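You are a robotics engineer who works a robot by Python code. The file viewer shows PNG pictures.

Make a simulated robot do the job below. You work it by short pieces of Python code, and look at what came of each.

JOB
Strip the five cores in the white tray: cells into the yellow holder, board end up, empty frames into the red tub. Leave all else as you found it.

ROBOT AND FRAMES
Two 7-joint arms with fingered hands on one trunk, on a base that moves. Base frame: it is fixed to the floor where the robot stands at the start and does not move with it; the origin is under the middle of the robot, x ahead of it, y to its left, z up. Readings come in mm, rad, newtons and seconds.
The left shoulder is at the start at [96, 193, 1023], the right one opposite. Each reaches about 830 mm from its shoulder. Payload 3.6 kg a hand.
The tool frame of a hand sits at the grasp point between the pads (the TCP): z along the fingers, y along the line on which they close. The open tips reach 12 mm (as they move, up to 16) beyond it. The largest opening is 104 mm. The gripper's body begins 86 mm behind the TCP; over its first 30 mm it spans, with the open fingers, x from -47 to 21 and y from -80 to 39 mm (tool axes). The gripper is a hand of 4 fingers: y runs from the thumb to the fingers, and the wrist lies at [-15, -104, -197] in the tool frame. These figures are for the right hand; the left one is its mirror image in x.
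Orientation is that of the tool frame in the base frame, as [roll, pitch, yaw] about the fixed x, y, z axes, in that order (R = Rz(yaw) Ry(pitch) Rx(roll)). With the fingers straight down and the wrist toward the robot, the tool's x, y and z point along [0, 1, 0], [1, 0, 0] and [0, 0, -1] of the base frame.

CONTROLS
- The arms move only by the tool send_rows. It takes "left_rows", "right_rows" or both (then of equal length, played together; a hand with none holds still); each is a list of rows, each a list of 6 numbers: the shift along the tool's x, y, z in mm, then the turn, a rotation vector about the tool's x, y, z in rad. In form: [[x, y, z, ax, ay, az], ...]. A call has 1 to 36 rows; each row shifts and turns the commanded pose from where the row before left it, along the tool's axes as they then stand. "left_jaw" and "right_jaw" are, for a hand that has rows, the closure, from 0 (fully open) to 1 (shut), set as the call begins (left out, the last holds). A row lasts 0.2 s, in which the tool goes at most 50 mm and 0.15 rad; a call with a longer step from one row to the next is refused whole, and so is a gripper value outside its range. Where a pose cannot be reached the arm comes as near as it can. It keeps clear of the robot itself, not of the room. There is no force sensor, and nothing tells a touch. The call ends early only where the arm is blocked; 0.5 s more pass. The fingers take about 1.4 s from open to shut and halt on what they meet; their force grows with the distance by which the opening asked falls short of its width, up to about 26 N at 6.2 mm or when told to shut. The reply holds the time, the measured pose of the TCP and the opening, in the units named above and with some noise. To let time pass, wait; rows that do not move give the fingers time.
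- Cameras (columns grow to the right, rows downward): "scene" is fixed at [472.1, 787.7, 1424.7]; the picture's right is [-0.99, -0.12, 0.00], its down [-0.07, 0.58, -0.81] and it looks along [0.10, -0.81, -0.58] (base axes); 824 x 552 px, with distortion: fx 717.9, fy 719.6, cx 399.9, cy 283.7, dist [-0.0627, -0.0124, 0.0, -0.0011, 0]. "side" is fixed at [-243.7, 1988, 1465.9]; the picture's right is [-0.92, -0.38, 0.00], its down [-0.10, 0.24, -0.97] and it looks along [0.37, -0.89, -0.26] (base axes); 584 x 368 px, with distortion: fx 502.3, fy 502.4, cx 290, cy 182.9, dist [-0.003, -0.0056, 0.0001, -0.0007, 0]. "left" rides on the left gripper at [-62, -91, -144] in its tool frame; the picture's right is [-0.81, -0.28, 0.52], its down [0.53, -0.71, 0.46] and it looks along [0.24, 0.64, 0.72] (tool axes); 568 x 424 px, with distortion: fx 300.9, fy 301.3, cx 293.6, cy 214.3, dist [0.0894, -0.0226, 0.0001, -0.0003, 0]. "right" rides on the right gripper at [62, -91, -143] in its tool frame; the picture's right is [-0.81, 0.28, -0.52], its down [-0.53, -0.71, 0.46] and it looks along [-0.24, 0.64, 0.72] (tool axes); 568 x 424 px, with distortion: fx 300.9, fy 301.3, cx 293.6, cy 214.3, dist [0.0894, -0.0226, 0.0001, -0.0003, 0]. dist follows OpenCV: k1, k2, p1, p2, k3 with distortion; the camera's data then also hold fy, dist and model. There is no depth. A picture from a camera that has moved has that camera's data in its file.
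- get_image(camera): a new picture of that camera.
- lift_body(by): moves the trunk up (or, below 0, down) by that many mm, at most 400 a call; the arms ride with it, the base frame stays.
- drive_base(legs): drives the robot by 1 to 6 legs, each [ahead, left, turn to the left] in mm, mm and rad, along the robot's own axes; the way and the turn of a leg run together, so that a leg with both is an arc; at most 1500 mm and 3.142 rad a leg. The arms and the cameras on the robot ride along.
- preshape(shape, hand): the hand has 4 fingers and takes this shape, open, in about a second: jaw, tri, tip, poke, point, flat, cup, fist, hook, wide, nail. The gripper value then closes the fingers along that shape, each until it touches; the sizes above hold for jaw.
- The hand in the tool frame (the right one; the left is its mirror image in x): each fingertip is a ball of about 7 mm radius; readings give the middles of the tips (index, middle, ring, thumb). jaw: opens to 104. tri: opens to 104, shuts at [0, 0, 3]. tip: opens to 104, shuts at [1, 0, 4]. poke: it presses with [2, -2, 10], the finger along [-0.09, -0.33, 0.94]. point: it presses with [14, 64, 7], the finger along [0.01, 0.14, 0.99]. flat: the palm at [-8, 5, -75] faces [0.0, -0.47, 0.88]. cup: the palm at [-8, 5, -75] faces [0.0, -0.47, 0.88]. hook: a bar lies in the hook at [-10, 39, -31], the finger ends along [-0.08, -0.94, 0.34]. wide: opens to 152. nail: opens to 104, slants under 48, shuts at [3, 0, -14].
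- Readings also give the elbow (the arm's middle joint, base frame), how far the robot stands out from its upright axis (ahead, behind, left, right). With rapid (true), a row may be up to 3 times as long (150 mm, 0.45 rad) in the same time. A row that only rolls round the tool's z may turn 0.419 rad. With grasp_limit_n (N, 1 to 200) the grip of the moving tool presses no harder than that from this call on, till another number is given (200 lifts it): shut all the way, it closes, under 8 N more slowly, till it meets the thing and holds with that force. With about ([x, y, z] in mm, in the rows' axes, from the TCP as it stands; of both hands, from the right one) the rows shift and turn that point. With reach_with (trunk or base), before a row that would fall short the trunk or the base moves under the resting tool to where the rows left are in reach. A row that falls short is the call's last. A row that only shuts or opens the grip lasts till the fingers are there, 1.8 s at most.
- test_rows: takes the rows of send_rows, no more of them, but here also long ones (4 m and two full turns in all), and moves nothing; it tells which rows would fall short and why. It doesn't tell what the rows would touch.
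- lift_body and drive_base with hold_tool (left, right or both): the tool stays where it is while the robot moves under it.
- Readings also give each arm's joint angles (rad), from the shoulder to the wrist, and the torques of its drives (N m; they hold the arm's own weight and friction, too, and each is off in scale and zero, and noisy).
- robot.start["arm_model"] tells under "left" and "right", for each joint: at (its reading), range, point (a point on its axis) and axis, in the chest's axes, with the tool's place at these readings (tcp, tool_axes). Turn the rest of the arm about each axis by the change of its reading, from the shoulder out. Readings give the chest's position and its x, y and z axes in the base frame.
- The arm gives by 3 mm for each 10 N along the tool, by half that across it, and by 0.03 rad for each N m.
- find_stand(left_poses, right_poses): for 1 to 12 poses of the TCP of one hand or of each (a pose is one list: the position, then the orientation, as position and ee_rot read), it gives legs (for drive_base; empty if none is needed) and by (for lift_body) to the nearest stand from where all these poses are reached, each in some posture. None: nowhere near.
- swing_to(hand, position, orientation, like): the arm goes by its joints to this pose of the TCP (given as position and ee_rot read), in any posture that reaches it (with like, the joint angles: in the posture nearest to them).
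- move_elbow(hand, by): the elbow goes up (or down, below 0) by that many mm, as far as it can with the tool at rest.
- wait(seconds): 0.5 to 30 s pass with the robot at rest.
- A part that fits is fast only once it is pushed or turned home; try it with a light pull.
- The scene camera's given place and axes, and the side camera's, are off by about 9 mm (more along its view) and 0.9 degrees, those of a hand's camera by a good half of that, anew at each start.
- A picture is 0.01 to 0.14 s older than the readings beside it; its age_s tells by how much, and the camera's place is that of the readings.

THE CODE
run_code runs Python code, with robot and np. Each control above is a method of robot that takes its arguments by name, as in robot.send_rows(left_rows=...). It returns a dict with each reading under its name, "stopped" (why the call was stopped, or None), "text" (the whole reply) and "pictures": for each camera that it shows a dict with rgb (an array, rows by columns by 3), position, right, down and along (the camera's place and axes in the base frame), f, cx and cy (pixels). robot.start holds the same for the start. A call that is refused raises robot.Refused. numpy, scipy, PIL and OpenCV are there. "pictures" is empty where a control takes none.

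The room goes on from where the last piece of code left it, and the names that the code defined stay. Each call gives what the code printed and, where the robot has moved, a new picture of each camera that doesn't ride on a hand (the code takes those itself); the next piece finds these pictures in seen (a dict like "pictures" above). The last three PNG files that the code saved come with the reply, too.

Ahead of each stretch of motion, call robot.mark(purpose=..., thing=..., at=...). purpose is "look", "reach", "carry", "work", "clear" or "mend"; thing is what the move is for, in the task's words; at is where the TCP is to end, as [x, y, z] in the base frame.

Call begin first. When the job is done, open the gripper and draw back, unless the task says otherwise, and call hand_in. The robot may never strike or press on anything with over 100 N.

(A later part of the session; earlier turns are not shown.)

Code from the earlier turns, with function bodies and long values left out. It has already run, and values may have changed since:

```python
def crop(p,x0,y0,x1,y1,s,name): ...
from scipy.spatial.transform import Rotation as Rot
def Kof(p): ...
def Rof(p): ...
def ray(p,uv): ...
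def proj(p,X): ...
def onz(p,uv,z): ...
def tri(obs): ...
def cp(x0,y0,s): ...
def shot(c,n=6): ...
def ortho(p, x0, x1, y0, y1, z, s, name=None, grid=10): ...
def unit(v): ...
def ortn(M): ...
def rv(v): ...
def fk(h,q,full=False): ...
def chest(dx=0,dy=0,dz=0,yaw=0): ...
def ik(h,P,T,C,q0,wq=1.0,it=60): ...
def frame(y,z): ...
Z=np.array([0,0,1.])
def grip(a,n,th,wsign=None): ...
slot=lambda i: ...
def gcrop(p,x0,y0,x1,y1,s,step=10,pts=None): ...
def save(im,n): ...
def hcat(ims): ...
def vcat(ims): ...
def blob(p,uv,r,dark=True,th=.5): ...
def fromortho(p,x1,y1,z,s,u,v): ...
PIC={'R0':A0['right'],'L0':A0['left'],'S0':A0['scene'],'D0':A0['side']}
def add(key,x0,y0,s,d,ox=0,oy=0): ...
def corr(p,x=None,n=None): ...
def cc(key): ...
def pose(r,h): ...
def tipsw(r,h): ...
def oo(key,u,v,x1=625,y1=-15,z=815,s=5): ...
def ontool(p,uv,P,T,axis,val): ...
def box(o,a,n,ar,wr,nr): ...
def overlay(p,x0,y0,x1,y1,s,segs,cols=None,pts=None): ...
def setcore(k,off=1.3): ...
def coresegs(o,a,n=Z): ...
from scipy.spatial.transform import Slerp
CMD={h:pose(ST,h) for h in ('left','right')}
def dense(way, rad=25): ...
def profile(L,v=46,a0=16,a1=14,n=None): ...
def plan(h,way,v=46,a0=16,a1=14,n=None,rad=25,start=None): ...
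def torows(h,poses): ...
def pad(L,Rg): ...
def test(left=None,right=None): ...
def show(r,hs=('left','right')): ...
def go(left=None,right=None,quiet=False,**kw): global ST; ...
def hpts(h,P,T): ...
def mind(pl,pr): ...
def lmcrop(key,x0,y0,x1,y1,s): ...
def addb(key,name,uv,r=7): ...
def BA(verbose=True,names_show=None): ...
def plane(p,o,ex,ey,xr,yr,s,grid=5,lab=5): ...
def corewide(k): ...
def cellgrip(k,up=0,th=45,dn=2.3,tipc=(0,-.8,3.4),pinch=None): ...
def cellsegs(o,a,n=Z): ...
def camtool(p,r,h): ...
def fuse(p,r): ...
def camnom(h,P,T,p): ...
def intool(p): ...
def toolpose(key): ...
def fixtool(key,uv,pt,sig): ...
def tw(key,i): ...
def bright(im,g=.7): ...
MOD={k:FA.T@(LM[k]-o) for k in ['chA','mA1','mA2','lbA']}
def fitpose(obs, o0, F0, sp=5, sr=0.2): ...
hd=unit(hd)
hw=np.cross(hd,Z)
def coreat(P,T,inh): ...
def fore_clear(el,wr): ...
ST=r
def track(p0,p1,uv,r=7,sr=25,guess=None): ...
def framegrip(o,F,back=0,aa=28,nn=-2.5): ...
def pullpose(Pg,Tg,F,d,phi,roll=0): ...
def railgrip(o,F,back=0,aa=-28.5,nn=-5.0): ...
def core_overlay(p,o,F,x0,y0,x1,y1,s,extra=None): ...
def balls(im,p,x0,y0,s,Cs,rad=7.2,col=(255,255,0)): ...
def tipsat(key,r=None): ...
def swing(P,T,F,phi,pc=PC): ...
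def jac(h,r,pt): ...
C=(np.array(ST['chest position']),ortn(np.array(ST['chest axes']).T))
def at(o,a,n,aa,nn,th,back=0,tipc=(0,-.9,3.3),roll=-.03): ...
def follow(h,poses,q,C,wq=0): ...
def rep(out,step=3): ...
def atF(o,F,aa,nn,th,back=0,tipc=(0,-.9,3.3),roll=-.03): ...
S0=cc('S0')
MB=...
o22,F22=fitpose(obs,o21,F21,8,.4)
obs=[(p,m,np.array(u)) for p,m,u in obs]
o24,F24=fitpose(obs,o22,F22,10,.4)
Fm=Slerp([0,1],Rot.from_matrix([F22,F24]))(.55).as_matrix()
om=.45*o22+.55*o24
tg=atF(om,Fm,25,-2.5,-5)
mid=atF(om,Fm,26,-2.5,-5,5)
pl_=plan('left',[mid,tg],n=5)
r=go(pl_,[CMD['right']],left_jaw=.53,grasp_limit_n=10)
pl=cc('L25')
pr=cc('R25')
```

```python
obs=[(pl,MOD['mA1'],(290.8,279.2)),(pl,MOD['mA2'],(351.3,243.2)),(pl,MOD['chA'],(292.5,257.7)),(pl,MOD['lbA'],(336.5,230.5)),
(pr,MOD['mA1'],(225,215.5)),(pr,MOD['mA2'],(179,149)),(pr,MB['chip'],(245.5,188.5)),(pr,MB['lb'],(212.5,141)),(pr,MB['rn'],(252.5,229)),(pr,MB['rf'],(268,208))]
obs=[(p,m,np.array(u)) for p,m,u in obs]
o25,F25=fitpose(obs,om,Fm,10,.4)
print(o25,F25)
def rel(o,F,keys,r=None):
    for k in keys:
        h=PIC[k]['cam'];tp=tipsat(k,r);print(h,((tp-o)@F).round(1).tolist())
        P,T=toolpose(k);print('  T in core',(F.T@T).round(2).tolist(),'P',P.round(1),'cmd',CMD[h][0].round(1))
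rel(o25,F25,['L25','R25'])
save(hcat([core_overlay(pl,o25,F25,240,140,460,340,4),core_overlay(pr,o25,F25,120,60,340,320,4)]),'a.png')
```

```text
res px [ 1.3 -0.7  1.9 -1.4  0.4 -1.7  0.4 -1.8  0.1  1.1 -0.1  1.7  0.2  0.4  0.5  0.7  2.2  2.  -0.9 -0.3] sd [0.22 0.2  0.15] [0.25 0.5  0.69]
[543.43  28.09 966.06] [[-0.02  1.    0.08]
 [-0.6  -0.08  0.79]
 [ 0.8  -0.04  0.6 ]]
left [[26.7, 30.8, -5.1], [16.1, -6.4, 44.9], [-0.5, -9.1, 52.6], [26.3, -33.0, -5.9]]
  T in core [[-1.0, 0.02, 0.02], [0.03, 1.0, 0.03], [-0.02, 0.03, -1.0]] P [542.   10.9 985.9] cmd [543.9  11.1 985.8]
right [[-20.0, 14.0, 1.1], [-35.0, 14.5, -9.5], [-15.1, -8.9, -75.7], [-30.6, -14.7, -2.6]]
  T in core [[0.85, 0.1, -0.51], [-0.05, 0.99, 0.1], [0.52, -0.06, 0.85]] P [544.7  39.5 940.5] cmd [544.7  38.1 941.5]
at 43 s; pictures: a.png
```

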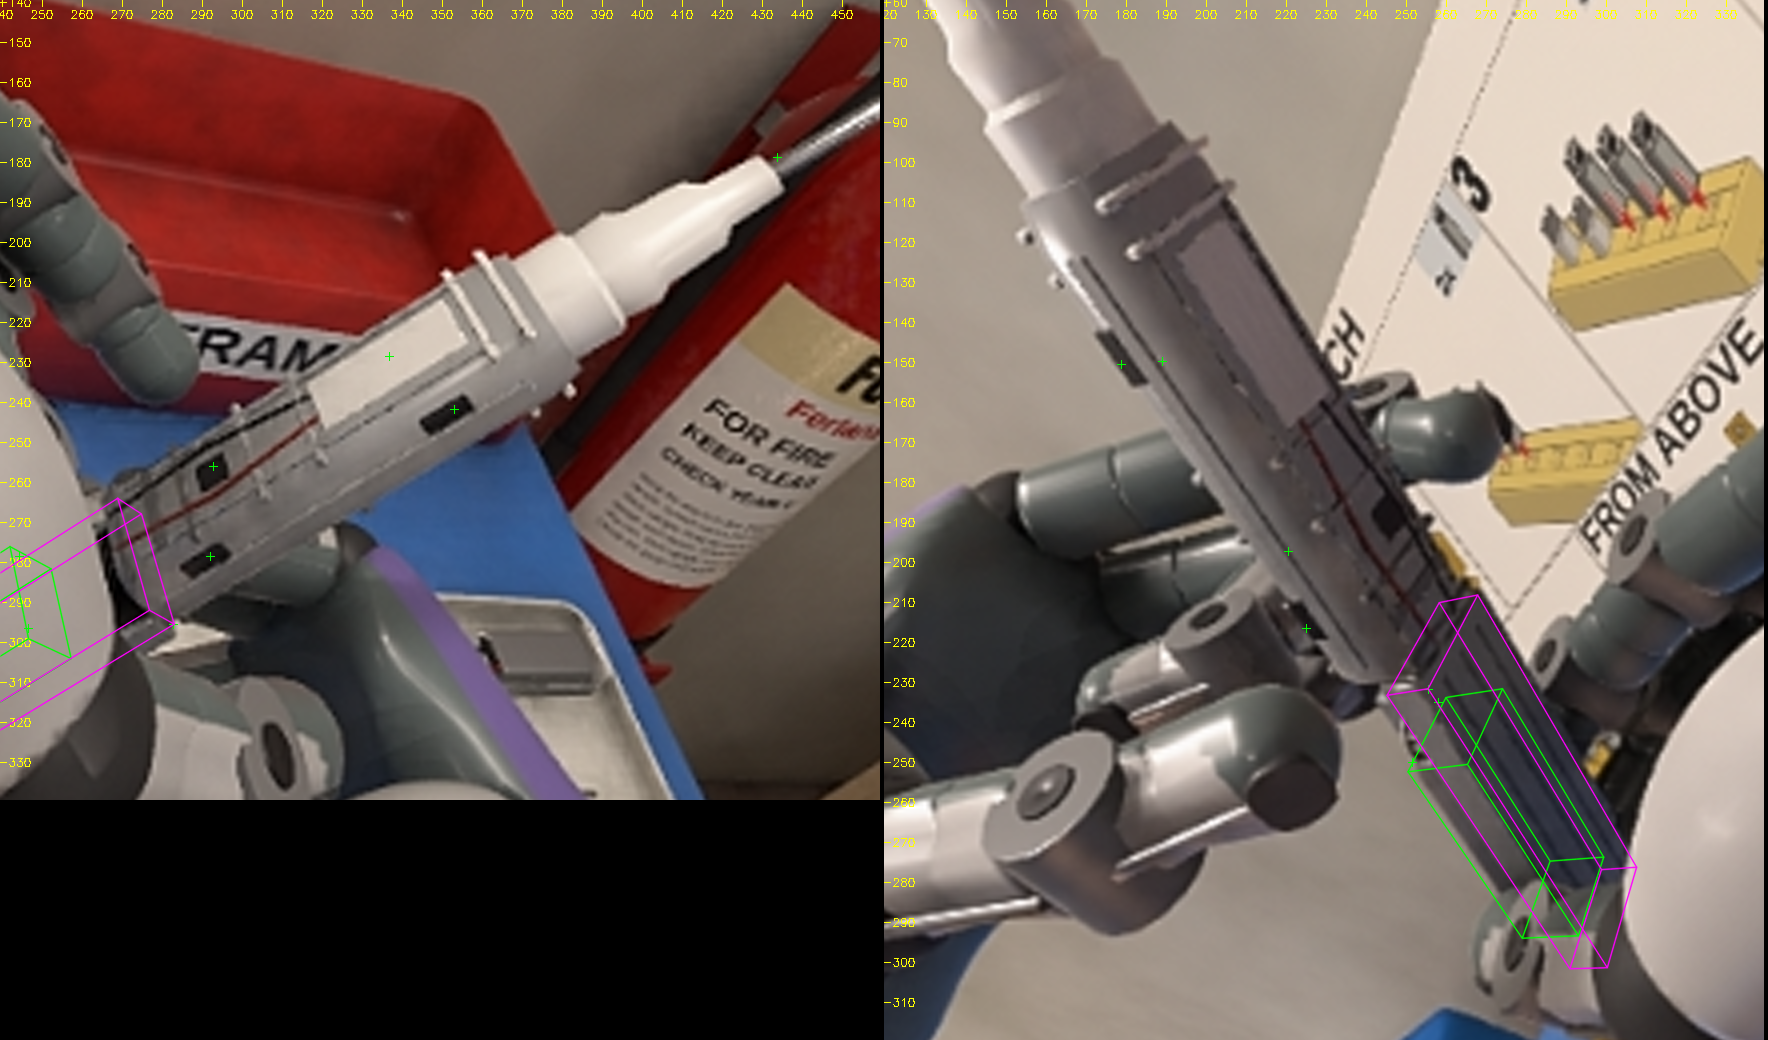

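```python
P,T=CMD['left'];tg=(P+F25[:,2]*3.0+F25[:,1]*.3,T)
r=go([tg],None,left_jaw=.72)
for k,c in [('L26','left'),('R26','right')]:
    PIC[k]=shot(c,4);PIC[k]['rd']=r
pl=cc('L26');pr=cc('R26')
print(r['right_fingertips'])
save(gcrop(pl,240,150,460,330,5),'a.png')
save(gcrop(pr,120,60,340,320,4),'b.png')
```

```text
left P [543.9  12.  988.4] err [-0.58 -1.5   0.84] rot err [-3.  2. -3.] w 35.8 tips [[-0.4, 23.2, 3.5], [8.9, -4.6, -47.1], [25.3, -7.4, -55.2], [-0.6, -26.2, 2.8]] 
   q [2.189, 0.942, -1.321, 2.047, 1.372, -0.726, 1.491] tq [12.4, 0.32, 6.46, -0.12, -0.2, 0.84, 0.15] elbow [301.5, 428.4, 1029.0]
t 43.7 stopped None chest [78.9, 0.4, 1036.4]
[[9.3, 12.9, 3.8], [-9.0, 12.6, 2.4], [-25.1, -4.6, -66.6], [-0.1, -16.4, 3.1]]
at 44 s; pictures: scene, side, a.png, b.png
```

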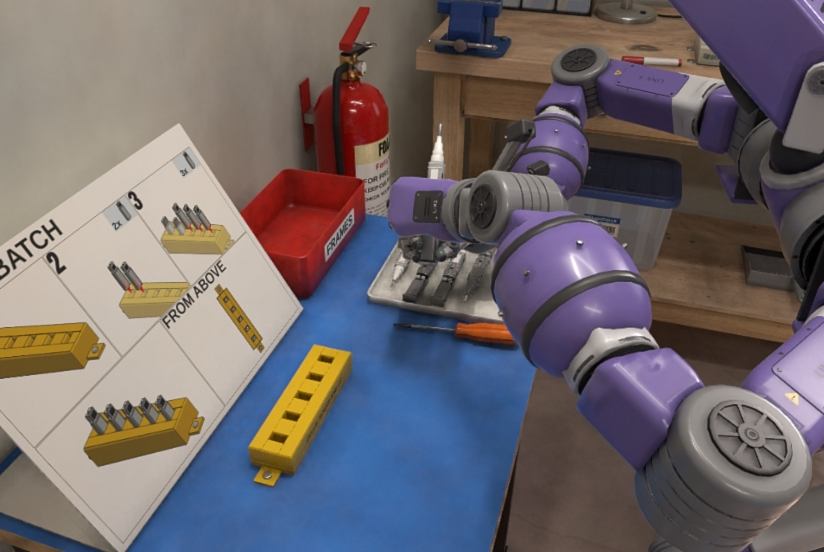

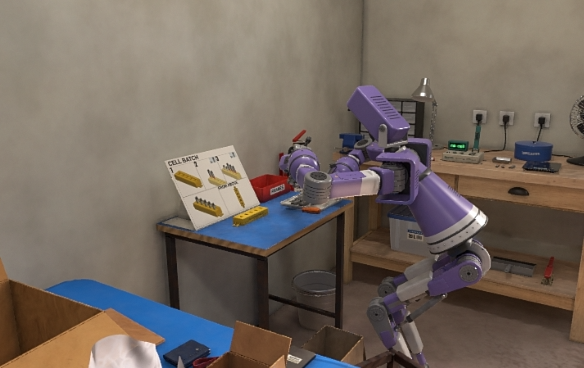

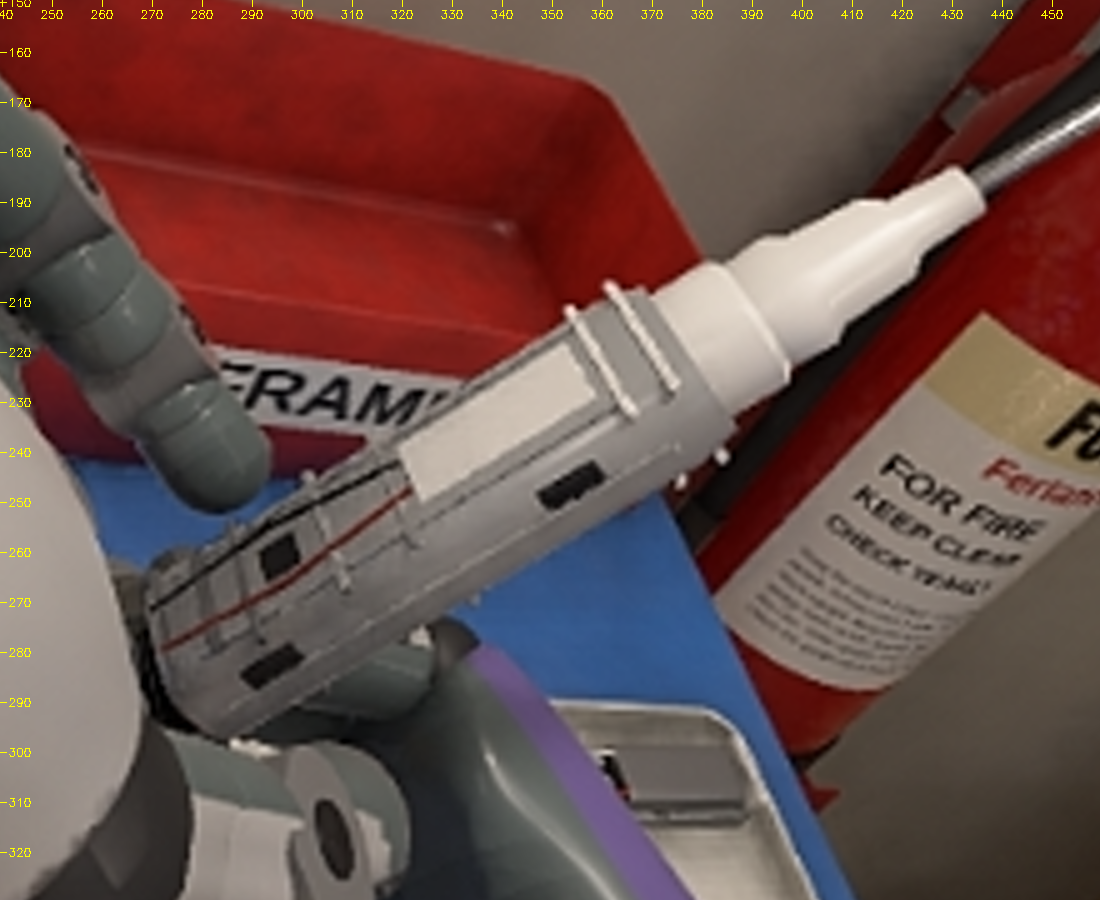

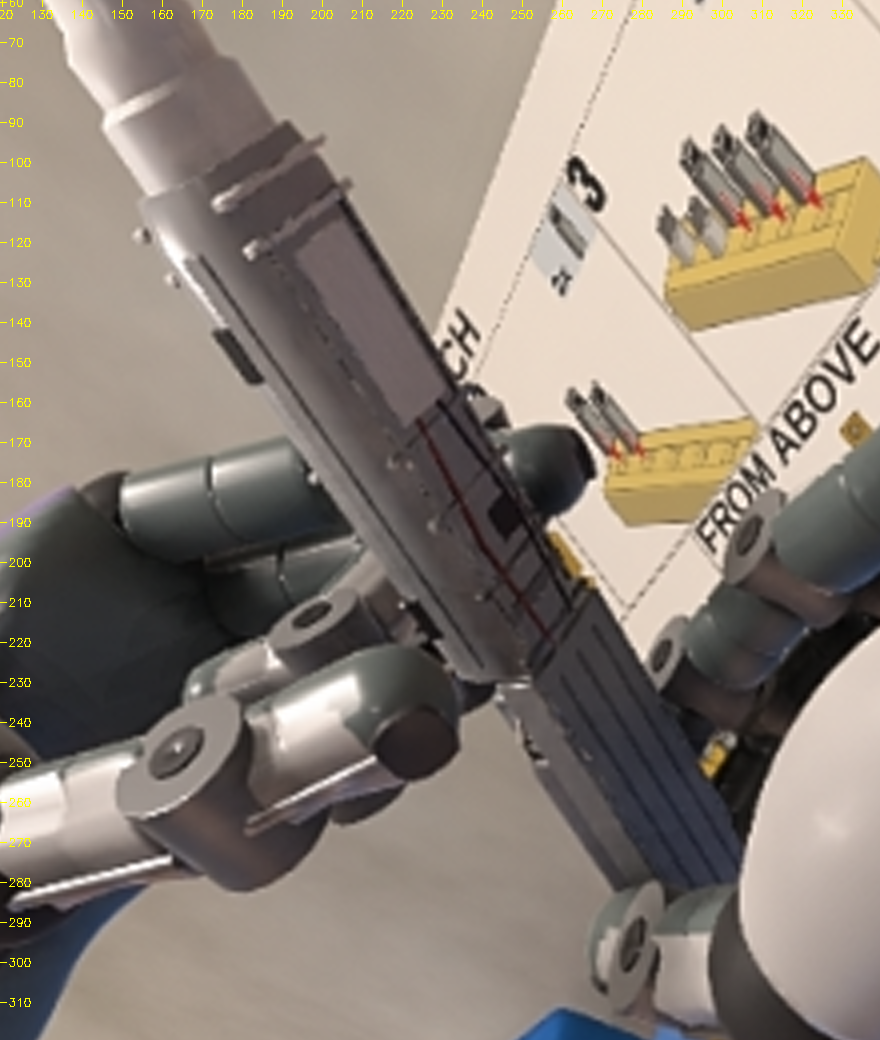

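```python
obs=[(pl,MOD['mA1'],(294,283)),(pl,MOD['mA2'],(353.8,246.5)),(pl,MOD['chA'],(295.5,261)),(pl,MOD['lbA'],(339,234)),(pl,MOD['nose'],(434,187.5))]
obs=[(p,m,np.array(u)) for p,m,u in obs]
o26,F26=fitpose(obs,o25,F25,1.5,.015)
rel(o26,F26,['L26']);rel(o25,F25,['L26'])
```

```text
res px [ 0.1 -0.2  0.8  0.8 -0.4 -0.4 -0.3  0.3 -0.2 -0.5] sd [0.44 0.55 0.47] [0.47 0.59 0.64]
left [[28.6, 23.0, -0.2], [16.6, -6.8, 48.7], [-0.2, -9.5, 56.0], [27.5, -26.4, -1.8]]
  T in core [[-1.0, 0.03, 0.04], [0.03, 1.0, 0.04], [-0.04, 0.05, -1.0]] P [545.1  13.1 988. ] cmd [544.5  13.5 987.6]
left [[27.6, 25.3, -1.4], [16.3, -3.7, 48.1], [-0.3, -6.3, 55.7], [26.5, -24.1, -2.1]]
  T in core [[-1.0, 0.03, 0.02], [0.03, 1.0, 0.03], [-0.02, 0.03, -1.0]] P [545.1  13.1 988. ] cmd [544.5  13.5 987.6]
at 44 s; pictures: none, as the robot has not moved
```

```python
P,T=CMD['left'];tg=(P-F25[:,2]*.7,T)
r=go([tg,tg],None,left_jaw=1.0,grasp_limit_n=10)
for k,c in [('L27','left'),('R27','right')]:
    PIC[k]=shot(c,4);PIC[k]['rd']=r
pl=cc('L27');pr=cc('R27')
print(r['right_fingertips'])
save(gcrop(pl,240,150,460,330,5),'a.png')
save(gcrop(pr,120,60,340,320,4),'b.png')
```

```text
left P [543.9  12.  988.3] err [-0.52 -0.95  1.16] rot err [-3.  2. -3.] w 16.6 tips [[-0.7, 13.2, 4.7], [9.3, -3.2, -50.7], [25.6, -6.6, -59.1], [0.0, -16.7, 1.9]] 
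   q [2.189, 0.941, -1.321, 2.047, 1.372, -0.726, 1.491] tq [12.21, -0.21, 6.81, -0.28, -0.1, 0.89, 0.08] elbow [301.5, 428.4, 1029.0]
t 45.2 stopped None chest [78.9, 0.4, 1036.4]
[[9.3, 12.9, 3.8], [-9.0, 12.6, 2.4], [-25.1, -4.6, -66.6], [-1.1, -15.2, 3.0]]
at 45 s; pictures: scene, side, a.png, b.png
```

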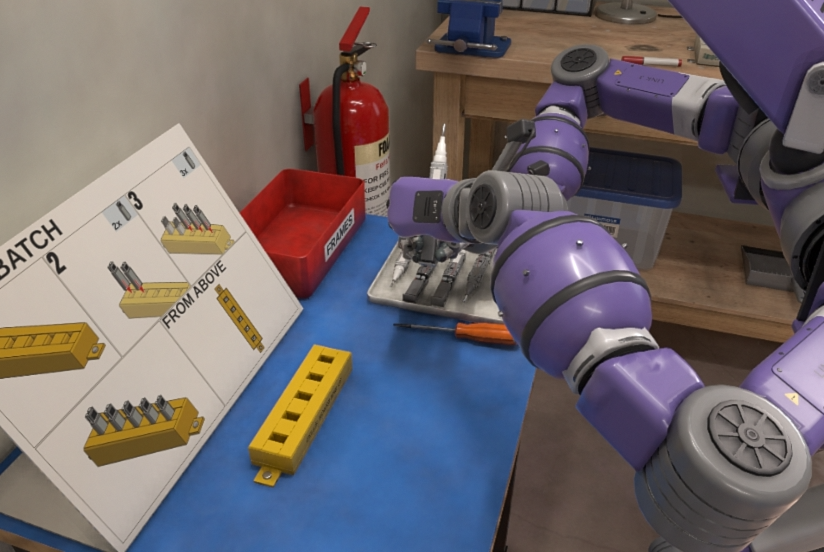

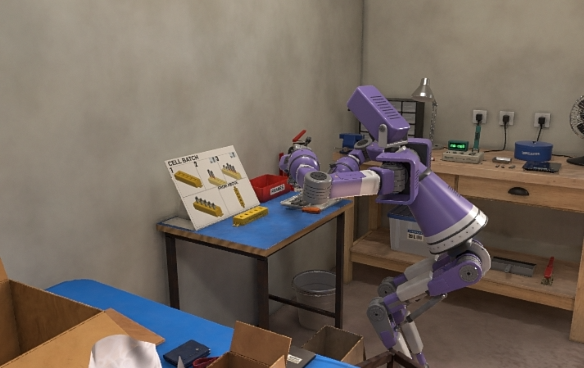

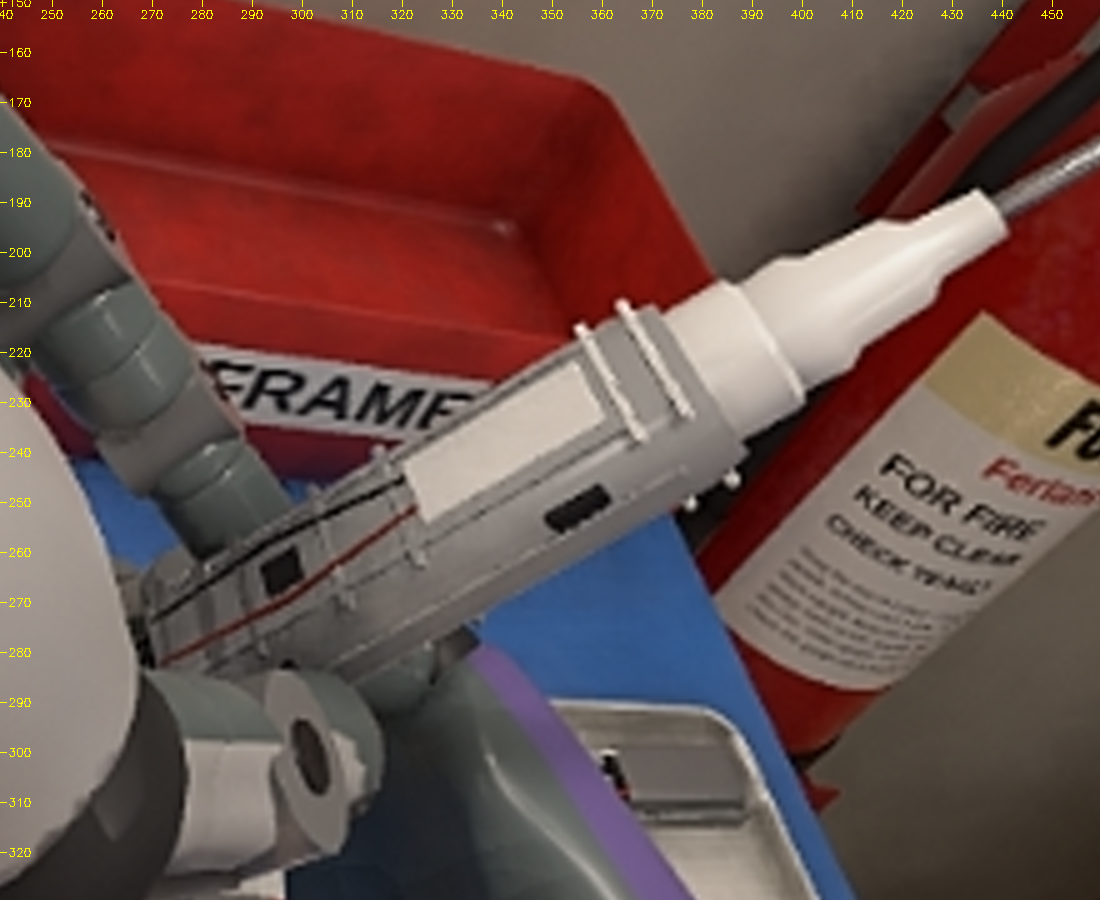

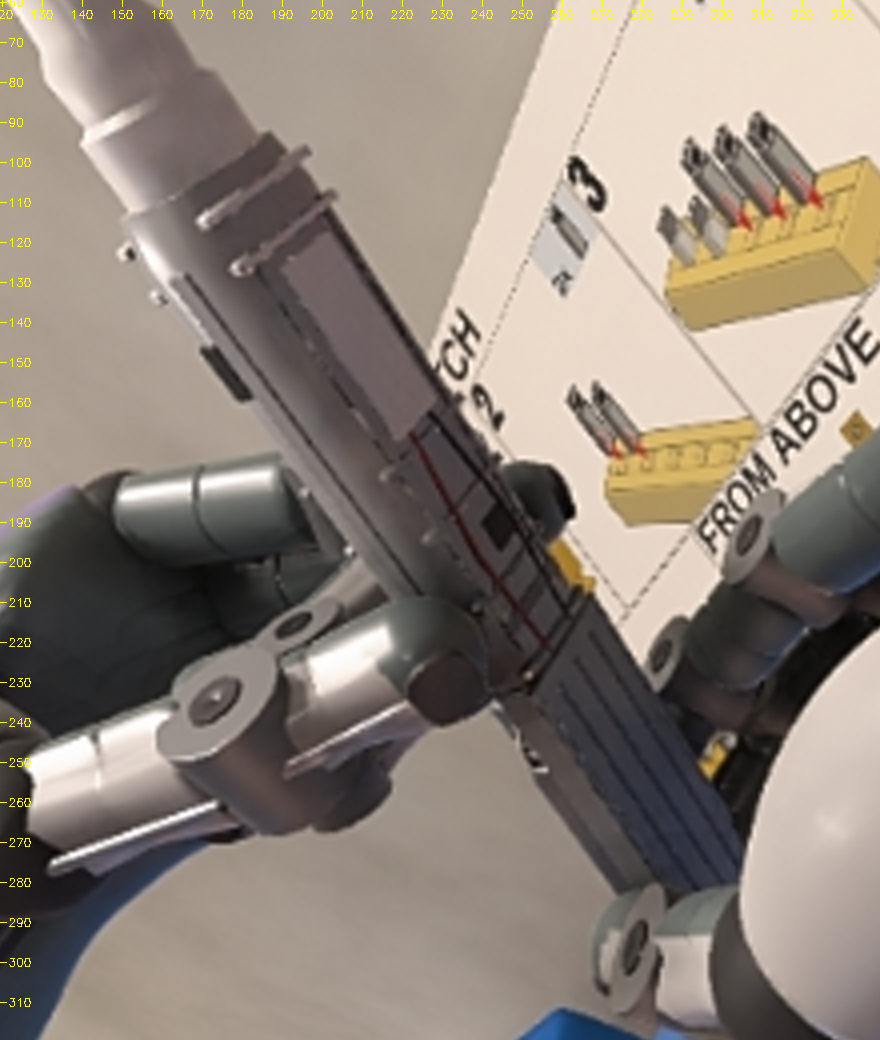

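```python
obs=[(pl,MOD['mA2'],(355.2,251.2)),(pl,MOD['chA'],(295.8,263.6)),(pl,MOD['lbA'],(340.3,238)),(pl,MOD['nose'],(438.5,192)),
(pr,MOD['mA2'],(176,152.5)),(pr,MB['chip'],(244,191)),(pr,MB['lb'],(209,144)),(pr,MB['rn'],(251.5,231)),(pr,MB['rf'],(267.5,208.5))]
obs=[(p,m,np.array(u)) for p,m,u in obs]
o27,F27=fitpose(obs,o25,F25,3,.05)
rel(o27,F27,['L27','R27'])
print(o27,F27)
def lower_plan():pass
print('hd',hd,'hw',hw if 'hw' in globals() else None, C)
```

```text
res px [ 1.3 -0.7 -0.2 -0.9  0.2 -1.1  2.  -1.8  0.4  1.6  0.2 -0.   1.6  0.9  1.2  1.9 -1.   0.1] sd [0.2  0.2  0.15] [0.21 0.47 0.61]
left [[27.6, 15.9, -2.8], [16.1, -5.4, 50.6], [-0.4, -9.6, 58.2], [26.9, -14.1, -2.7]]
  T in core [[-1.0, -0.0, 0.03], [-0.0, 1.0, 0.09], [-0.03, 0.09, -1.0]] P [545.1  13.1 987.9] cmd [544.4  12.9 987.1]
right [[-20.1, 12.8, 0.9], [-34.9, 13.6, -9.8], [-14.1, -5.1, -77.2], [-30.5, -14.6, -5.2]]
  T in core [[0.85, 0.07, -0.52], [-0.06, 1.0, 0.04], [0.52, 0.0, 0.85]] P [544.6  39.6 940.4] cmd [544.7  38.1 941.5]
[543.96  29.08 966.24] [[-0.05  0.99  0.14]
 [-0.6  -0.14  0.78]
 [ 0.8  -0.05  0.6 ]]
hd [0.17 0.98 0.  ] hw [ 0.98 -0.17  0.  ] (array([  79.9,    0.6, 1035.4]), array([[ 0.8,  0. ,  0.6],
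       [ 0. ,  1. ,  0. ],
       [-0.6,  0. ,  0.8]]))
at 45 s; pictures: none, as the robot has not moved
```

```python
PL,TL=toolpose('L27');PL=CMD['left'][0]+np.array([0,0,.8]);TL=CMD['left'][1]
gA=(TL.T@(o27-PL),TL.T@F27)   # core in left tool
print(gA)
aT=-unit(hd);FT=np.array([aT,np.cross(Z,aT),Z]).T;oT=np.array([545,185,809.1])
def tool_for(g,o,F): T=F@g[1].T;return (o-T@g[0],T)
layA=tool_for(gA,oT,FT);print(layA)
hovA=(layA[0]+[0,0,120],layA[1])
Lw=[(CMD['left'][0]+F27[:,2]*35,CMD['left'][1]),hovA]
PR,TR=CMD['right'];endR=at(oT,aT,Z,27,0,35,50)
v1=(np.array([480,10,930.]),rv([0,0,.6])@TR)
v2=(np.array([480,60,890.]),rv([0,0,.48])@Slerp([0,1],Rot.from_matrix([TR,endR[1]]))(.55).as_matrix())
Rw=[(PR-F27[:,2]*30,TR),v1,v2,endR]
pr_=plan('right',Rw);pl_=plan('left',Lw)
print(len(pl_),len(pr_))
Cn=(np.array(ST['chest position']),np.array(ST['chest axes']).T)
rep(follow('right',pr_,np.array(ST['right_joint angles']),C),2)
test(None,pr_);test(pl_,None)
```

```text
(array([26.99, -1.64, -0.38]), array([[-1.  , -0.  , -0.03],
       [-0.  ,  1.  ,  0.09],
       [ 0.03,  0.09, -1.  ]]))
(array([541.99, 158.13, 809.61]), array([[ 0.17,  0.98,  0.09],
       [ 0.98, -0.17, -0.04],
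       [-0.03,  0.09, -1.  ]]))
10 17
    [ 2.19  0.82 -2.    2.16  2.33  0.78  0.68] 0.0 0.36 [ 327. -402. 1006.] 96
    [ 2.13  0.93 -1.95  2.11  1.93  0.53  1.03] 0.0 0.41 [ 303. -426.  996.] 89
    [ 2.17  0.94 -1.96  2.    1.18  0.47  1.8 ] 0.0 0.51 [ 300. -429. 1004.] 91
    [ 2.32  0.9  -2.09  1.98  0.95  0.45  2.01] 0.0 0.48 [ 311. -420. 1032.] 110
    [ 2.31  0.89 -1.97  2.07  1.01  0.1   1.85] 0.0 0.44 [ 314. -417. 1035.] 143
    [ 2.1   0.83 -1.63  2.14  0.89 -0.39  1.83] 0.0 0.38 [ 327. -402.  997.] 171
    [ 2.08  0.61 -1.53  2.11  0.71 -0.83  2.04] 0.0 0.4 [ 366. -347.  990.] 191
    [ 2.15  0.36 -1.56  1.99  0.68 -1.17  2.15] 0.0 0.52 [ 398. -275. 1005.] 205
    [ 2.18  0.23 -1.58  1.89  0.69 -1.29  2.18] 0.0 0.62 [ 406. -236. 1014.] 211
    [ 2.18  0.23 -1.58  1.89  0.69 -1.29  2.18] 0.0 0.62 [ 406. -236. 1014.] 211
17 rows: every row is in reach
right fingertips at the last pose, as now bent (base frame): [[555.0, 165.0, 863.0], [553.0, 149.0, 854.0], [525.0, 101.0, 901.0], [525.0, 161.0, 858.0]]
10 rows: every row is in reach
left fingertips at the last pose, as now bent (base frame): [[555.0, 155.0, 927.0], [536.0, 170.0, 980.0], [534.0, 186.0, 988.0], [525.0, 161.0, 927.0]]
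at 45 s; pictures: scene, side
```

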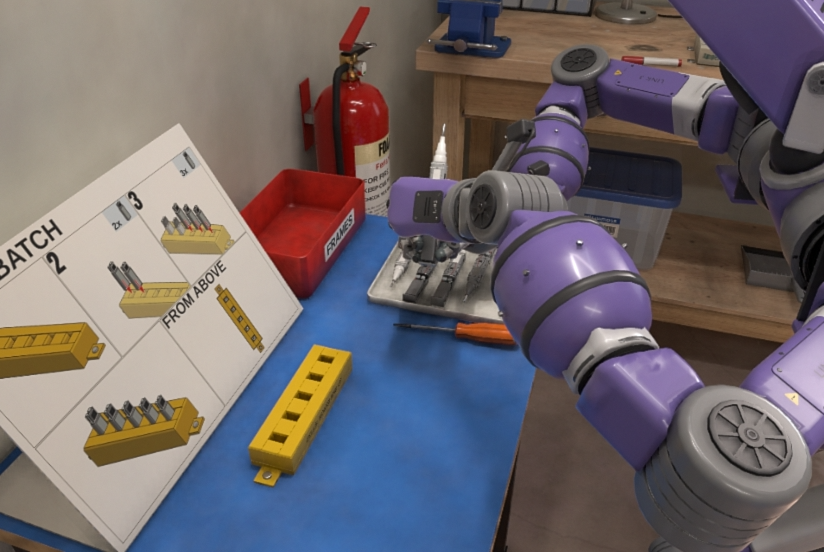

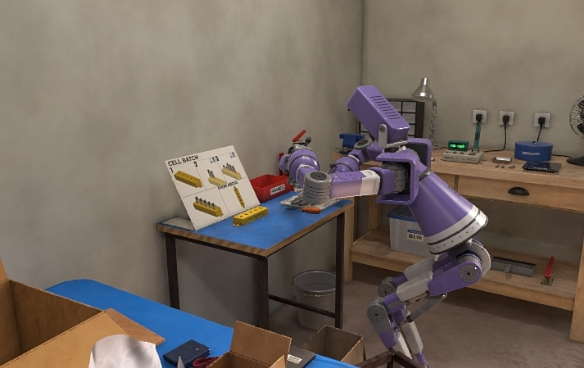

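```python
def coreclr(pl,g,pr,other='right'):
    d=pad(pl,pr);out=[]
    for a,b in zip(d['left'],d['right']):
        if other=='left':a,b=b,a
        o=a[0]+a[1]@g[0];F=a[1]@g[1];S=o+np.outer(np.linspace(-42,131,30),F[:,0])
        B,rb=hpts(other,*b);out.append((np.linalg.norm(S[:,None]-B[None],axis=2)-rb[None]-10).min())
    return np.round(out)
v2b=(v2[0]+[0,-10,0],v2[1])
pr1=[CMD['right']]*3+plan('right',[(PR-F27[:,2]*25,TR),v1,v2b]);pl1=[CMD['left']]*3+plan('left',Lw,a0=12,n=11)
print(len(pl1),len(pr1));print(mind(pl1,pr1));print(coreclr(pl1,gA,pr1))
for P,T in pr1: print(P.round(),[ (p[2]-r).round() for p,r in zip(*hpts('right',P,T))])
test(pl1,pr1)
```

```text
14 15
[ 16.  16.  16.  31.  52.  56.  61.  72.  83.  89.  95. 100. 101. 101.  99.]
[-18. -18. -18.   7.  41.  56.  65.  68.  57.  42.  27.  16.  10.   7.   5.]
[545.  38. 941.] [np.float64(926.0), np.float64(892.0), np.float64(907.0), np.float64(875.0), np.float64(871.0), np.float64(841.0), np.float64(966.0)]
[545.  38. 941.] [np.float64(926.0), np.float64(892.0), np.float64(907.0), np.float64(875.0), np.float64(871.0), np.float64(841.0), np.float64(966.0)]
[545.  38. 941.] [np.float64(926.0), np.float64(892.0), np.float64(907.0), np.float64(875.0), np.float64(871.0), np.float64(841.0), np.float64(966.0)]
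[542.  27. 933.] [np.float64(918.0), np.float64(884.0), np.float64(898.0), np.float64(867.0), np.float64(862.0), np.float64(832.0), np.float64(957.0)]
[533.  17. 927.] [np.float64(912.0), np.float64(878.0), np.float64(892.0), np.float64(861.0), np.float64(856.0), np.float64(826.0), np.float64(951.0)]
[521.  16. 928.] [np.float64(913.0), np.float64(878.0), np.float64(893.0), np.float64(861.0), np.float64(857.0), np.float64(827.0), np.float64(952.0)]
[508.  14. 928.] [np.float64(913.0), np.float64(879.0), np.float64(893.0), np.float64(862.0), np.float64(858.0), np.float64(827.0), np.float64(953.0)]
[495.  12. 929.] [np.float64(914.0), np.float64(880.0), np.float64(894.0), np.float64(863.0), np.float64(858.0), np.float64(828.0), np.float64(953.0)]
[483.  11. 930.] [np.float64(915.0), np.float64(880.0), np.float64(895.0), np.float64(864.0), np.float64(859.0), np.float64(829.0), np.float64(954.0)]
[480.  18. 922.] [np.float64(907.0), np.float64(878.0), np.float64(892.0), np.float64(866.0), np.float64(867.0), np.float64(845.0), np.float64(964.0)]
[480.  26. 914.] [np.float64(899.0), np.float64(875.0), np.float64(890.0), np.float64(869.0), np.float64(874.0), np.float64(860.0), np.float64(972.0)]
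[480.  35. 905.] [np.float64(890.0), np.float64(872.0), np.float64(887.0), np.float64(872.0), np.float64(882.0), np.float64(876.0), np.float64(979.0)]
[480.  42. 898.] [np.float64(883.0), np.float64(870.0), np.float64(884.0), np.float64(874.0), np.float64(888.0), np.float64(889.0), np.float64(984.0)]
[480.  47. 893.] [np.float64(878.0), np.float64(868.0), np.float64(882.0), np.float64(875.0), np.float64(892.0), np.float64(897.0), np.float64(987.0)]
[480.  50. 890.] [np.float64(875.0), np.float64(867.0), np.float64(881.0), np.float64(876.0), np.float64(894.0), np.float64(901.0), np.float64(988.0)]
15 rows: every row is in reach
left fingertips at the last pose, as now bent (base frame): [[555.0, 154.0, 928.0], [536.0, 169.0, 981.0], [534.0, 186.0, 988.0], [526.0, 161.0, 927.0]]
right fingertips at the last pose, as now bent (base frame): [[490.0, 62.0, 896.0], [493.0, 53.0, 880.0], [496.0, -18.0, 898.0], [464.0, 48.0, 887.0]]
at 45 s; pictures: scene, side
```

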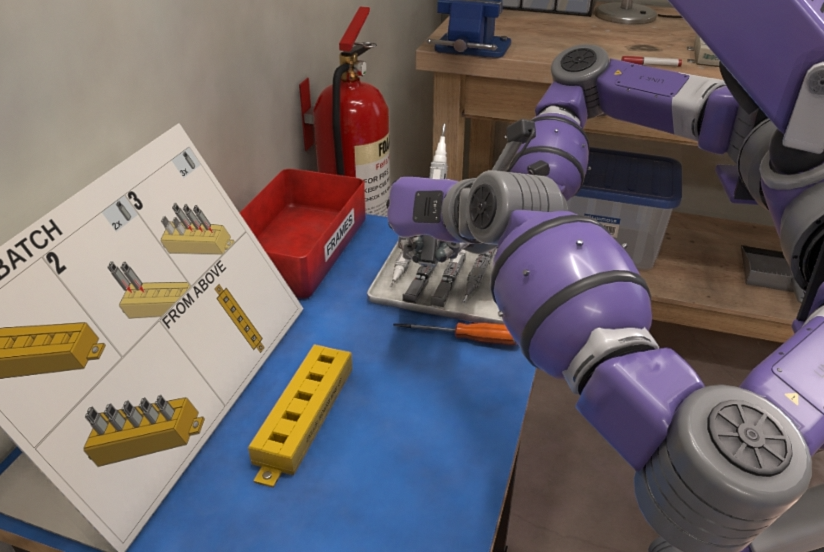

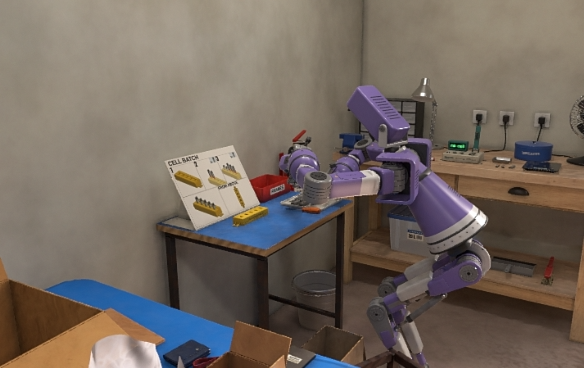

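```python
v1=(np.array([485,8,940.]),v1[1]);v2b=(np.array([472,20,905.]),v2[1])
pr1=[CMD['right']]*3+plan('right',[(PR+[-5,-20,-2],TR),v1,v2b]);pl1=[CMD['left']]*3+plan('left',Lw,a0=12,n=11)
print(mind(pl1,pr1));print(coreclr(pl1,gA,pr1))
o_=follow('right',pr1,np.array(ST['right_joint angles']),C);print(max(x[1] for x in o_),min(x[2] for x in o_),min(fore_clear(x[3][3],x[3][5]) for x in o_))
if max(x[1] for x in o_)<1 and coreclr(pl1,gA,pr1)[5:].min()>15:
    robot.mark(purpose='mend',thing='first core, to be laid flat on the table for stripping',at=[float(x) for x in layA[0].round(1)])
    r=go(pl1,pr1,right_jaw=.6)
    for k,c in [('L28','left'),('R28','right')]:
        PIC[k]=shot(c,4);PIC[k]['rd']=r
    pl=cc('L28');pr=cc('R28')
    P,T=toolpose('L28');o_,F_=P+T@gA[0],T@gA[1]
    save(core_overlay(pl,o_,F_,240,150,460,330,5),'a.png');save(pr['rgb'],'b.png')
```

```text
[ 16.  16.  16.  24.  41.  48.  57.  70.  81.  93. 105. 116. 123. 127.]
[-18. -18. -18.   6.  35.  51.  59.  59.  49.  36.  26.  24.  26.  29.]
6.382604545849889e-13 0.3292199832622269 102.63876498453806
left P [542.8 157.8 930.8] err [ 0.81 -0.33  1.19] rot err [ 2. -1. -1.] w 15.9 tips [[-1.3, 12.1, 4.0], [8.3, -2.3, -58.9], [24.9, -4.8, -65.7], [-0.8, -17.7, 2.4]] 
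   q [2.419, 1.019, -1.484, 2.128, 1.208, -1.292, 1.004] tq [11.84, -1.67, 6.39, -1.19, -0.37, 0.43, 0.16] elbow [279.2, 443.0, 1062.2]
right P [471.9  20.5 904. ] err [-0.1  0.5 -1. ] rot err [-1.  4.  1.] w 41.2 tips [[9.3, 28.3, 3.9], [-9.2, 28.7, 3.6], [-25.2, -6.9, -54.4], [0.2, -29.0, 2.7]] 
   q [2.513, 0.937, -2.075, 2.183, 0.866, -0.075, 1.974] tq [11.71, -2.2, 7.85, 0.11, -0.02, 0.74, 0.03] elbow [296.0, -428.4, 1068.8]
t 49.5 stopped None chest [80.9, -0.7, 1033.8]
at 50 s; pictures: scene, side, a.png, b.png
```

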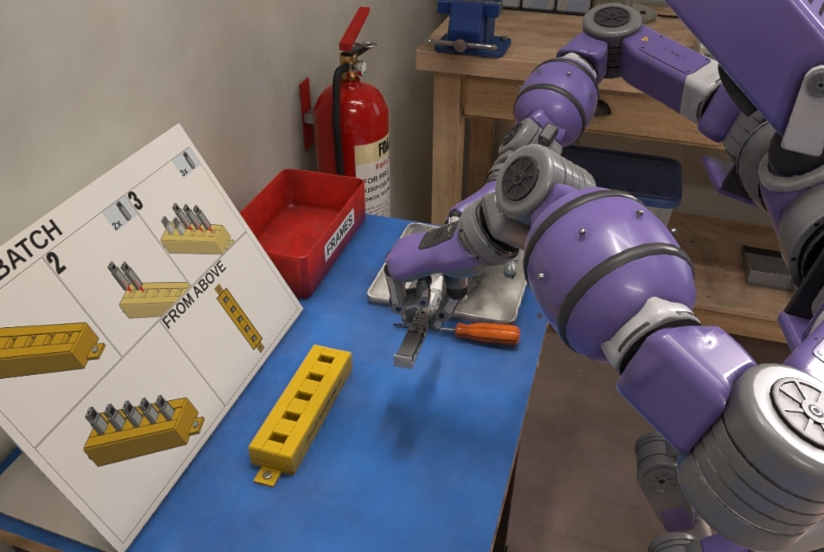

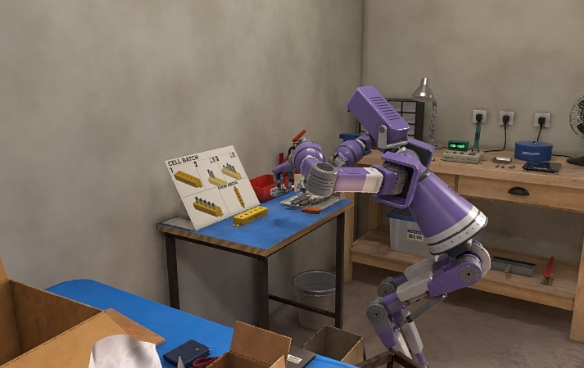

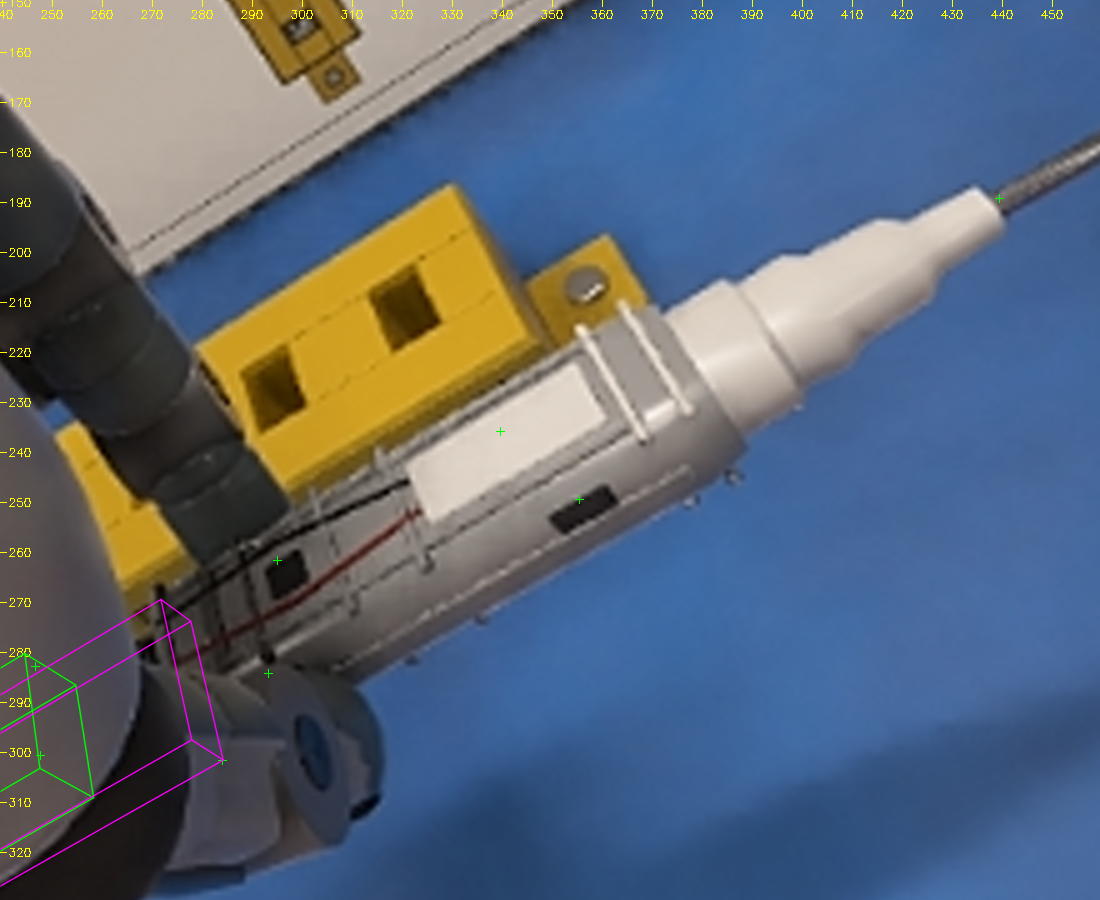

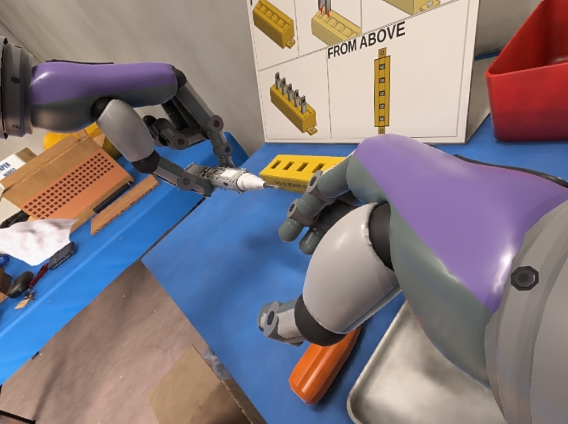

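```python
r=robot.preshape(shape='tip',hand='right');ST=r
print(r['right_shape'],r['right_fingertips'],r['left_fingertips'],r['clock'])
lay=(layA[0]+[0,0,1.6],layA[1])
waitR=at(oT,aT,Z,95,0,35,55)
pl1=plan('left',[lay],a0=18,a1=9);pr1=plan('right',[waitR],n=len(pl1))
print(len(pl1),len(pr1),mind(pl1,pr1),coreclr(pl1,gA,pr1))
rep(follow('right',pr1,np.array(ST['right_joint angles']),C),2)
```

```text
tip [[0.8, 58.4, 1.8], [-9.3, -3.9, -43.9], [-25.2, -6.9, -54.4], [-0.7, -58.5, 2.0]] [[-1.3, 12.1, 4.0], [8.3, -2.3, -58.9], [24.9, -4.8, -65.7], [-0.8, -17.7, 2.4]] 50.4
6 8 [119. 103.  86.  67.  52.  41.  35.  32.] [24. 23. 24. 31. 37. 37. 33. 31.]
    [ 2.46  0.94 -2.01  2.19  0.84 -0.16  1.99] 0.0 0.32 [ 299. -428. 1063.] 184
    [ 2.36  0.84 -1.83  2.22  0.74 -0.52  2.12] 0.0 0.29 [ 324. -406. 1050.] 198
    [ 2.37  0.64 -1.79  2.19  0.71 -0.88  2.25] 0.0 0.32 [ 360. -356. 1061.] 211
    [ 2.41  0.47 -1.8   2.11  0.75 -1.1   2.32] 0.0 0.4 [ 383. -307. 1074.] 216
    [ 2.41  0.43 -1.8   2.09  0.76 -1.14  2.33] 0.0 0.42 [ 387. -296. 1076.] 216
at 50 s; pictures: scene, side
```

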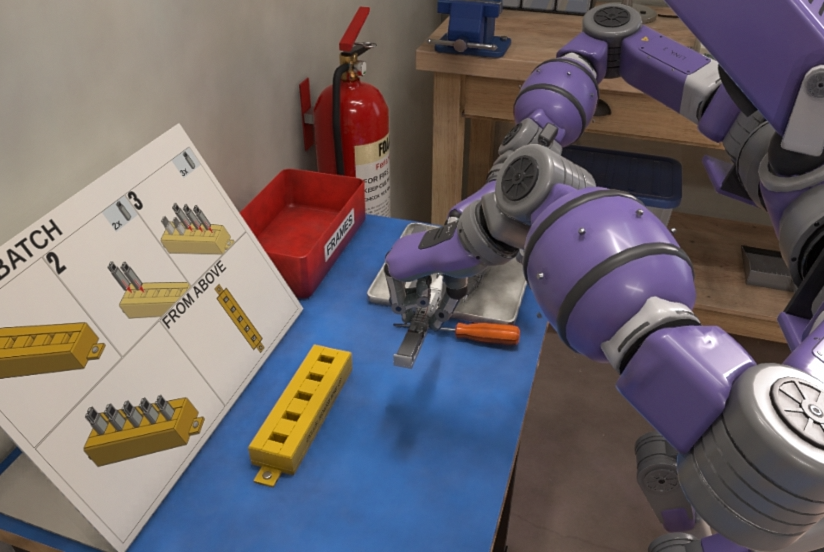

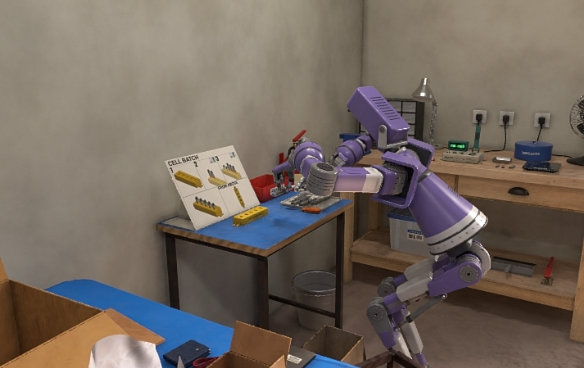

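```python
r=go(plan('left',[lay],a0=18,a1=8),pr1,right_jaw=.66)
def look(i,cams=('left','right'),n=4):
    out=[]
    for c in cams:
        k={'left':'L','right':'R','scene':'S'}[c]+str(i);PIC[k]=shot(c,n);PIC[k]['rd']=ST
        out.append(cc(k) if c!='scene' else dict(S0,rgb=PIC[k]['rgb']))
    return out
pl,pr,ps=look(29,('left','right','scene'))
P,T=toolpose('L29');o_,F_=P+T@gA[0],T@gA[1];print(o_,F_)
save(core_overlay(pl,o_,F_,240,150,460,330,5),'a.png');save(core_overlay(pr,o_,F_,100,180,340,424,4),'b.png')
save(core_overlay(ps,o_,F_,370,350,470,470,8),'c.png')
```

```text
left P [542.8 160.2 814.2] err [0.81 2.07 2.99] rot err [ 0. -1. -0.] w 15.8 tips [[-1.3, 12.1, 4.0], [8.3, -2.3, -58.9], [24.9, -4.8, -65.7], [-0.8, -17.6, 3.6]] 
   q [2.201, 1.045, -1.637, 2.178, 0.874, -1.112, 1.147] tq [9.97, 0.08, 5.29, 0.4, -0.31, 0.29, 0.12] elbow [277.8, 446.9, 1018.3]
right P [527.9  88.7 865.7] err [-1.12 -0.72 -1.12] rot err [-2.  1.  0.] w 32.3 tips [[-0.2, 24.0, 3.9], [-8.7, -4.0, -47.4], [-25.2, -6.9, -54.4], [0.6, -23.8, 2.8]] 
   q [2.41, 0.428, -1.796, 2.089, 0.761, -1.14, 2.33] tq [14.62, -0.26, 7.57, -0.72, -0.62, -0.07, 0.04] elbow [385.6, -294.2, 1073.9]
t 52.4 stopped None chest [80.1, 0.4, 1035.4]
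[546.54 185.72 813.33] [[-0.17  0.98 -0.  ]
 [-0.98 -0.17 -0.  ]
 [-0.   -0.    1.  ]]
at 52 s; pictures: scene, side, a.png, b.png, c.png
```

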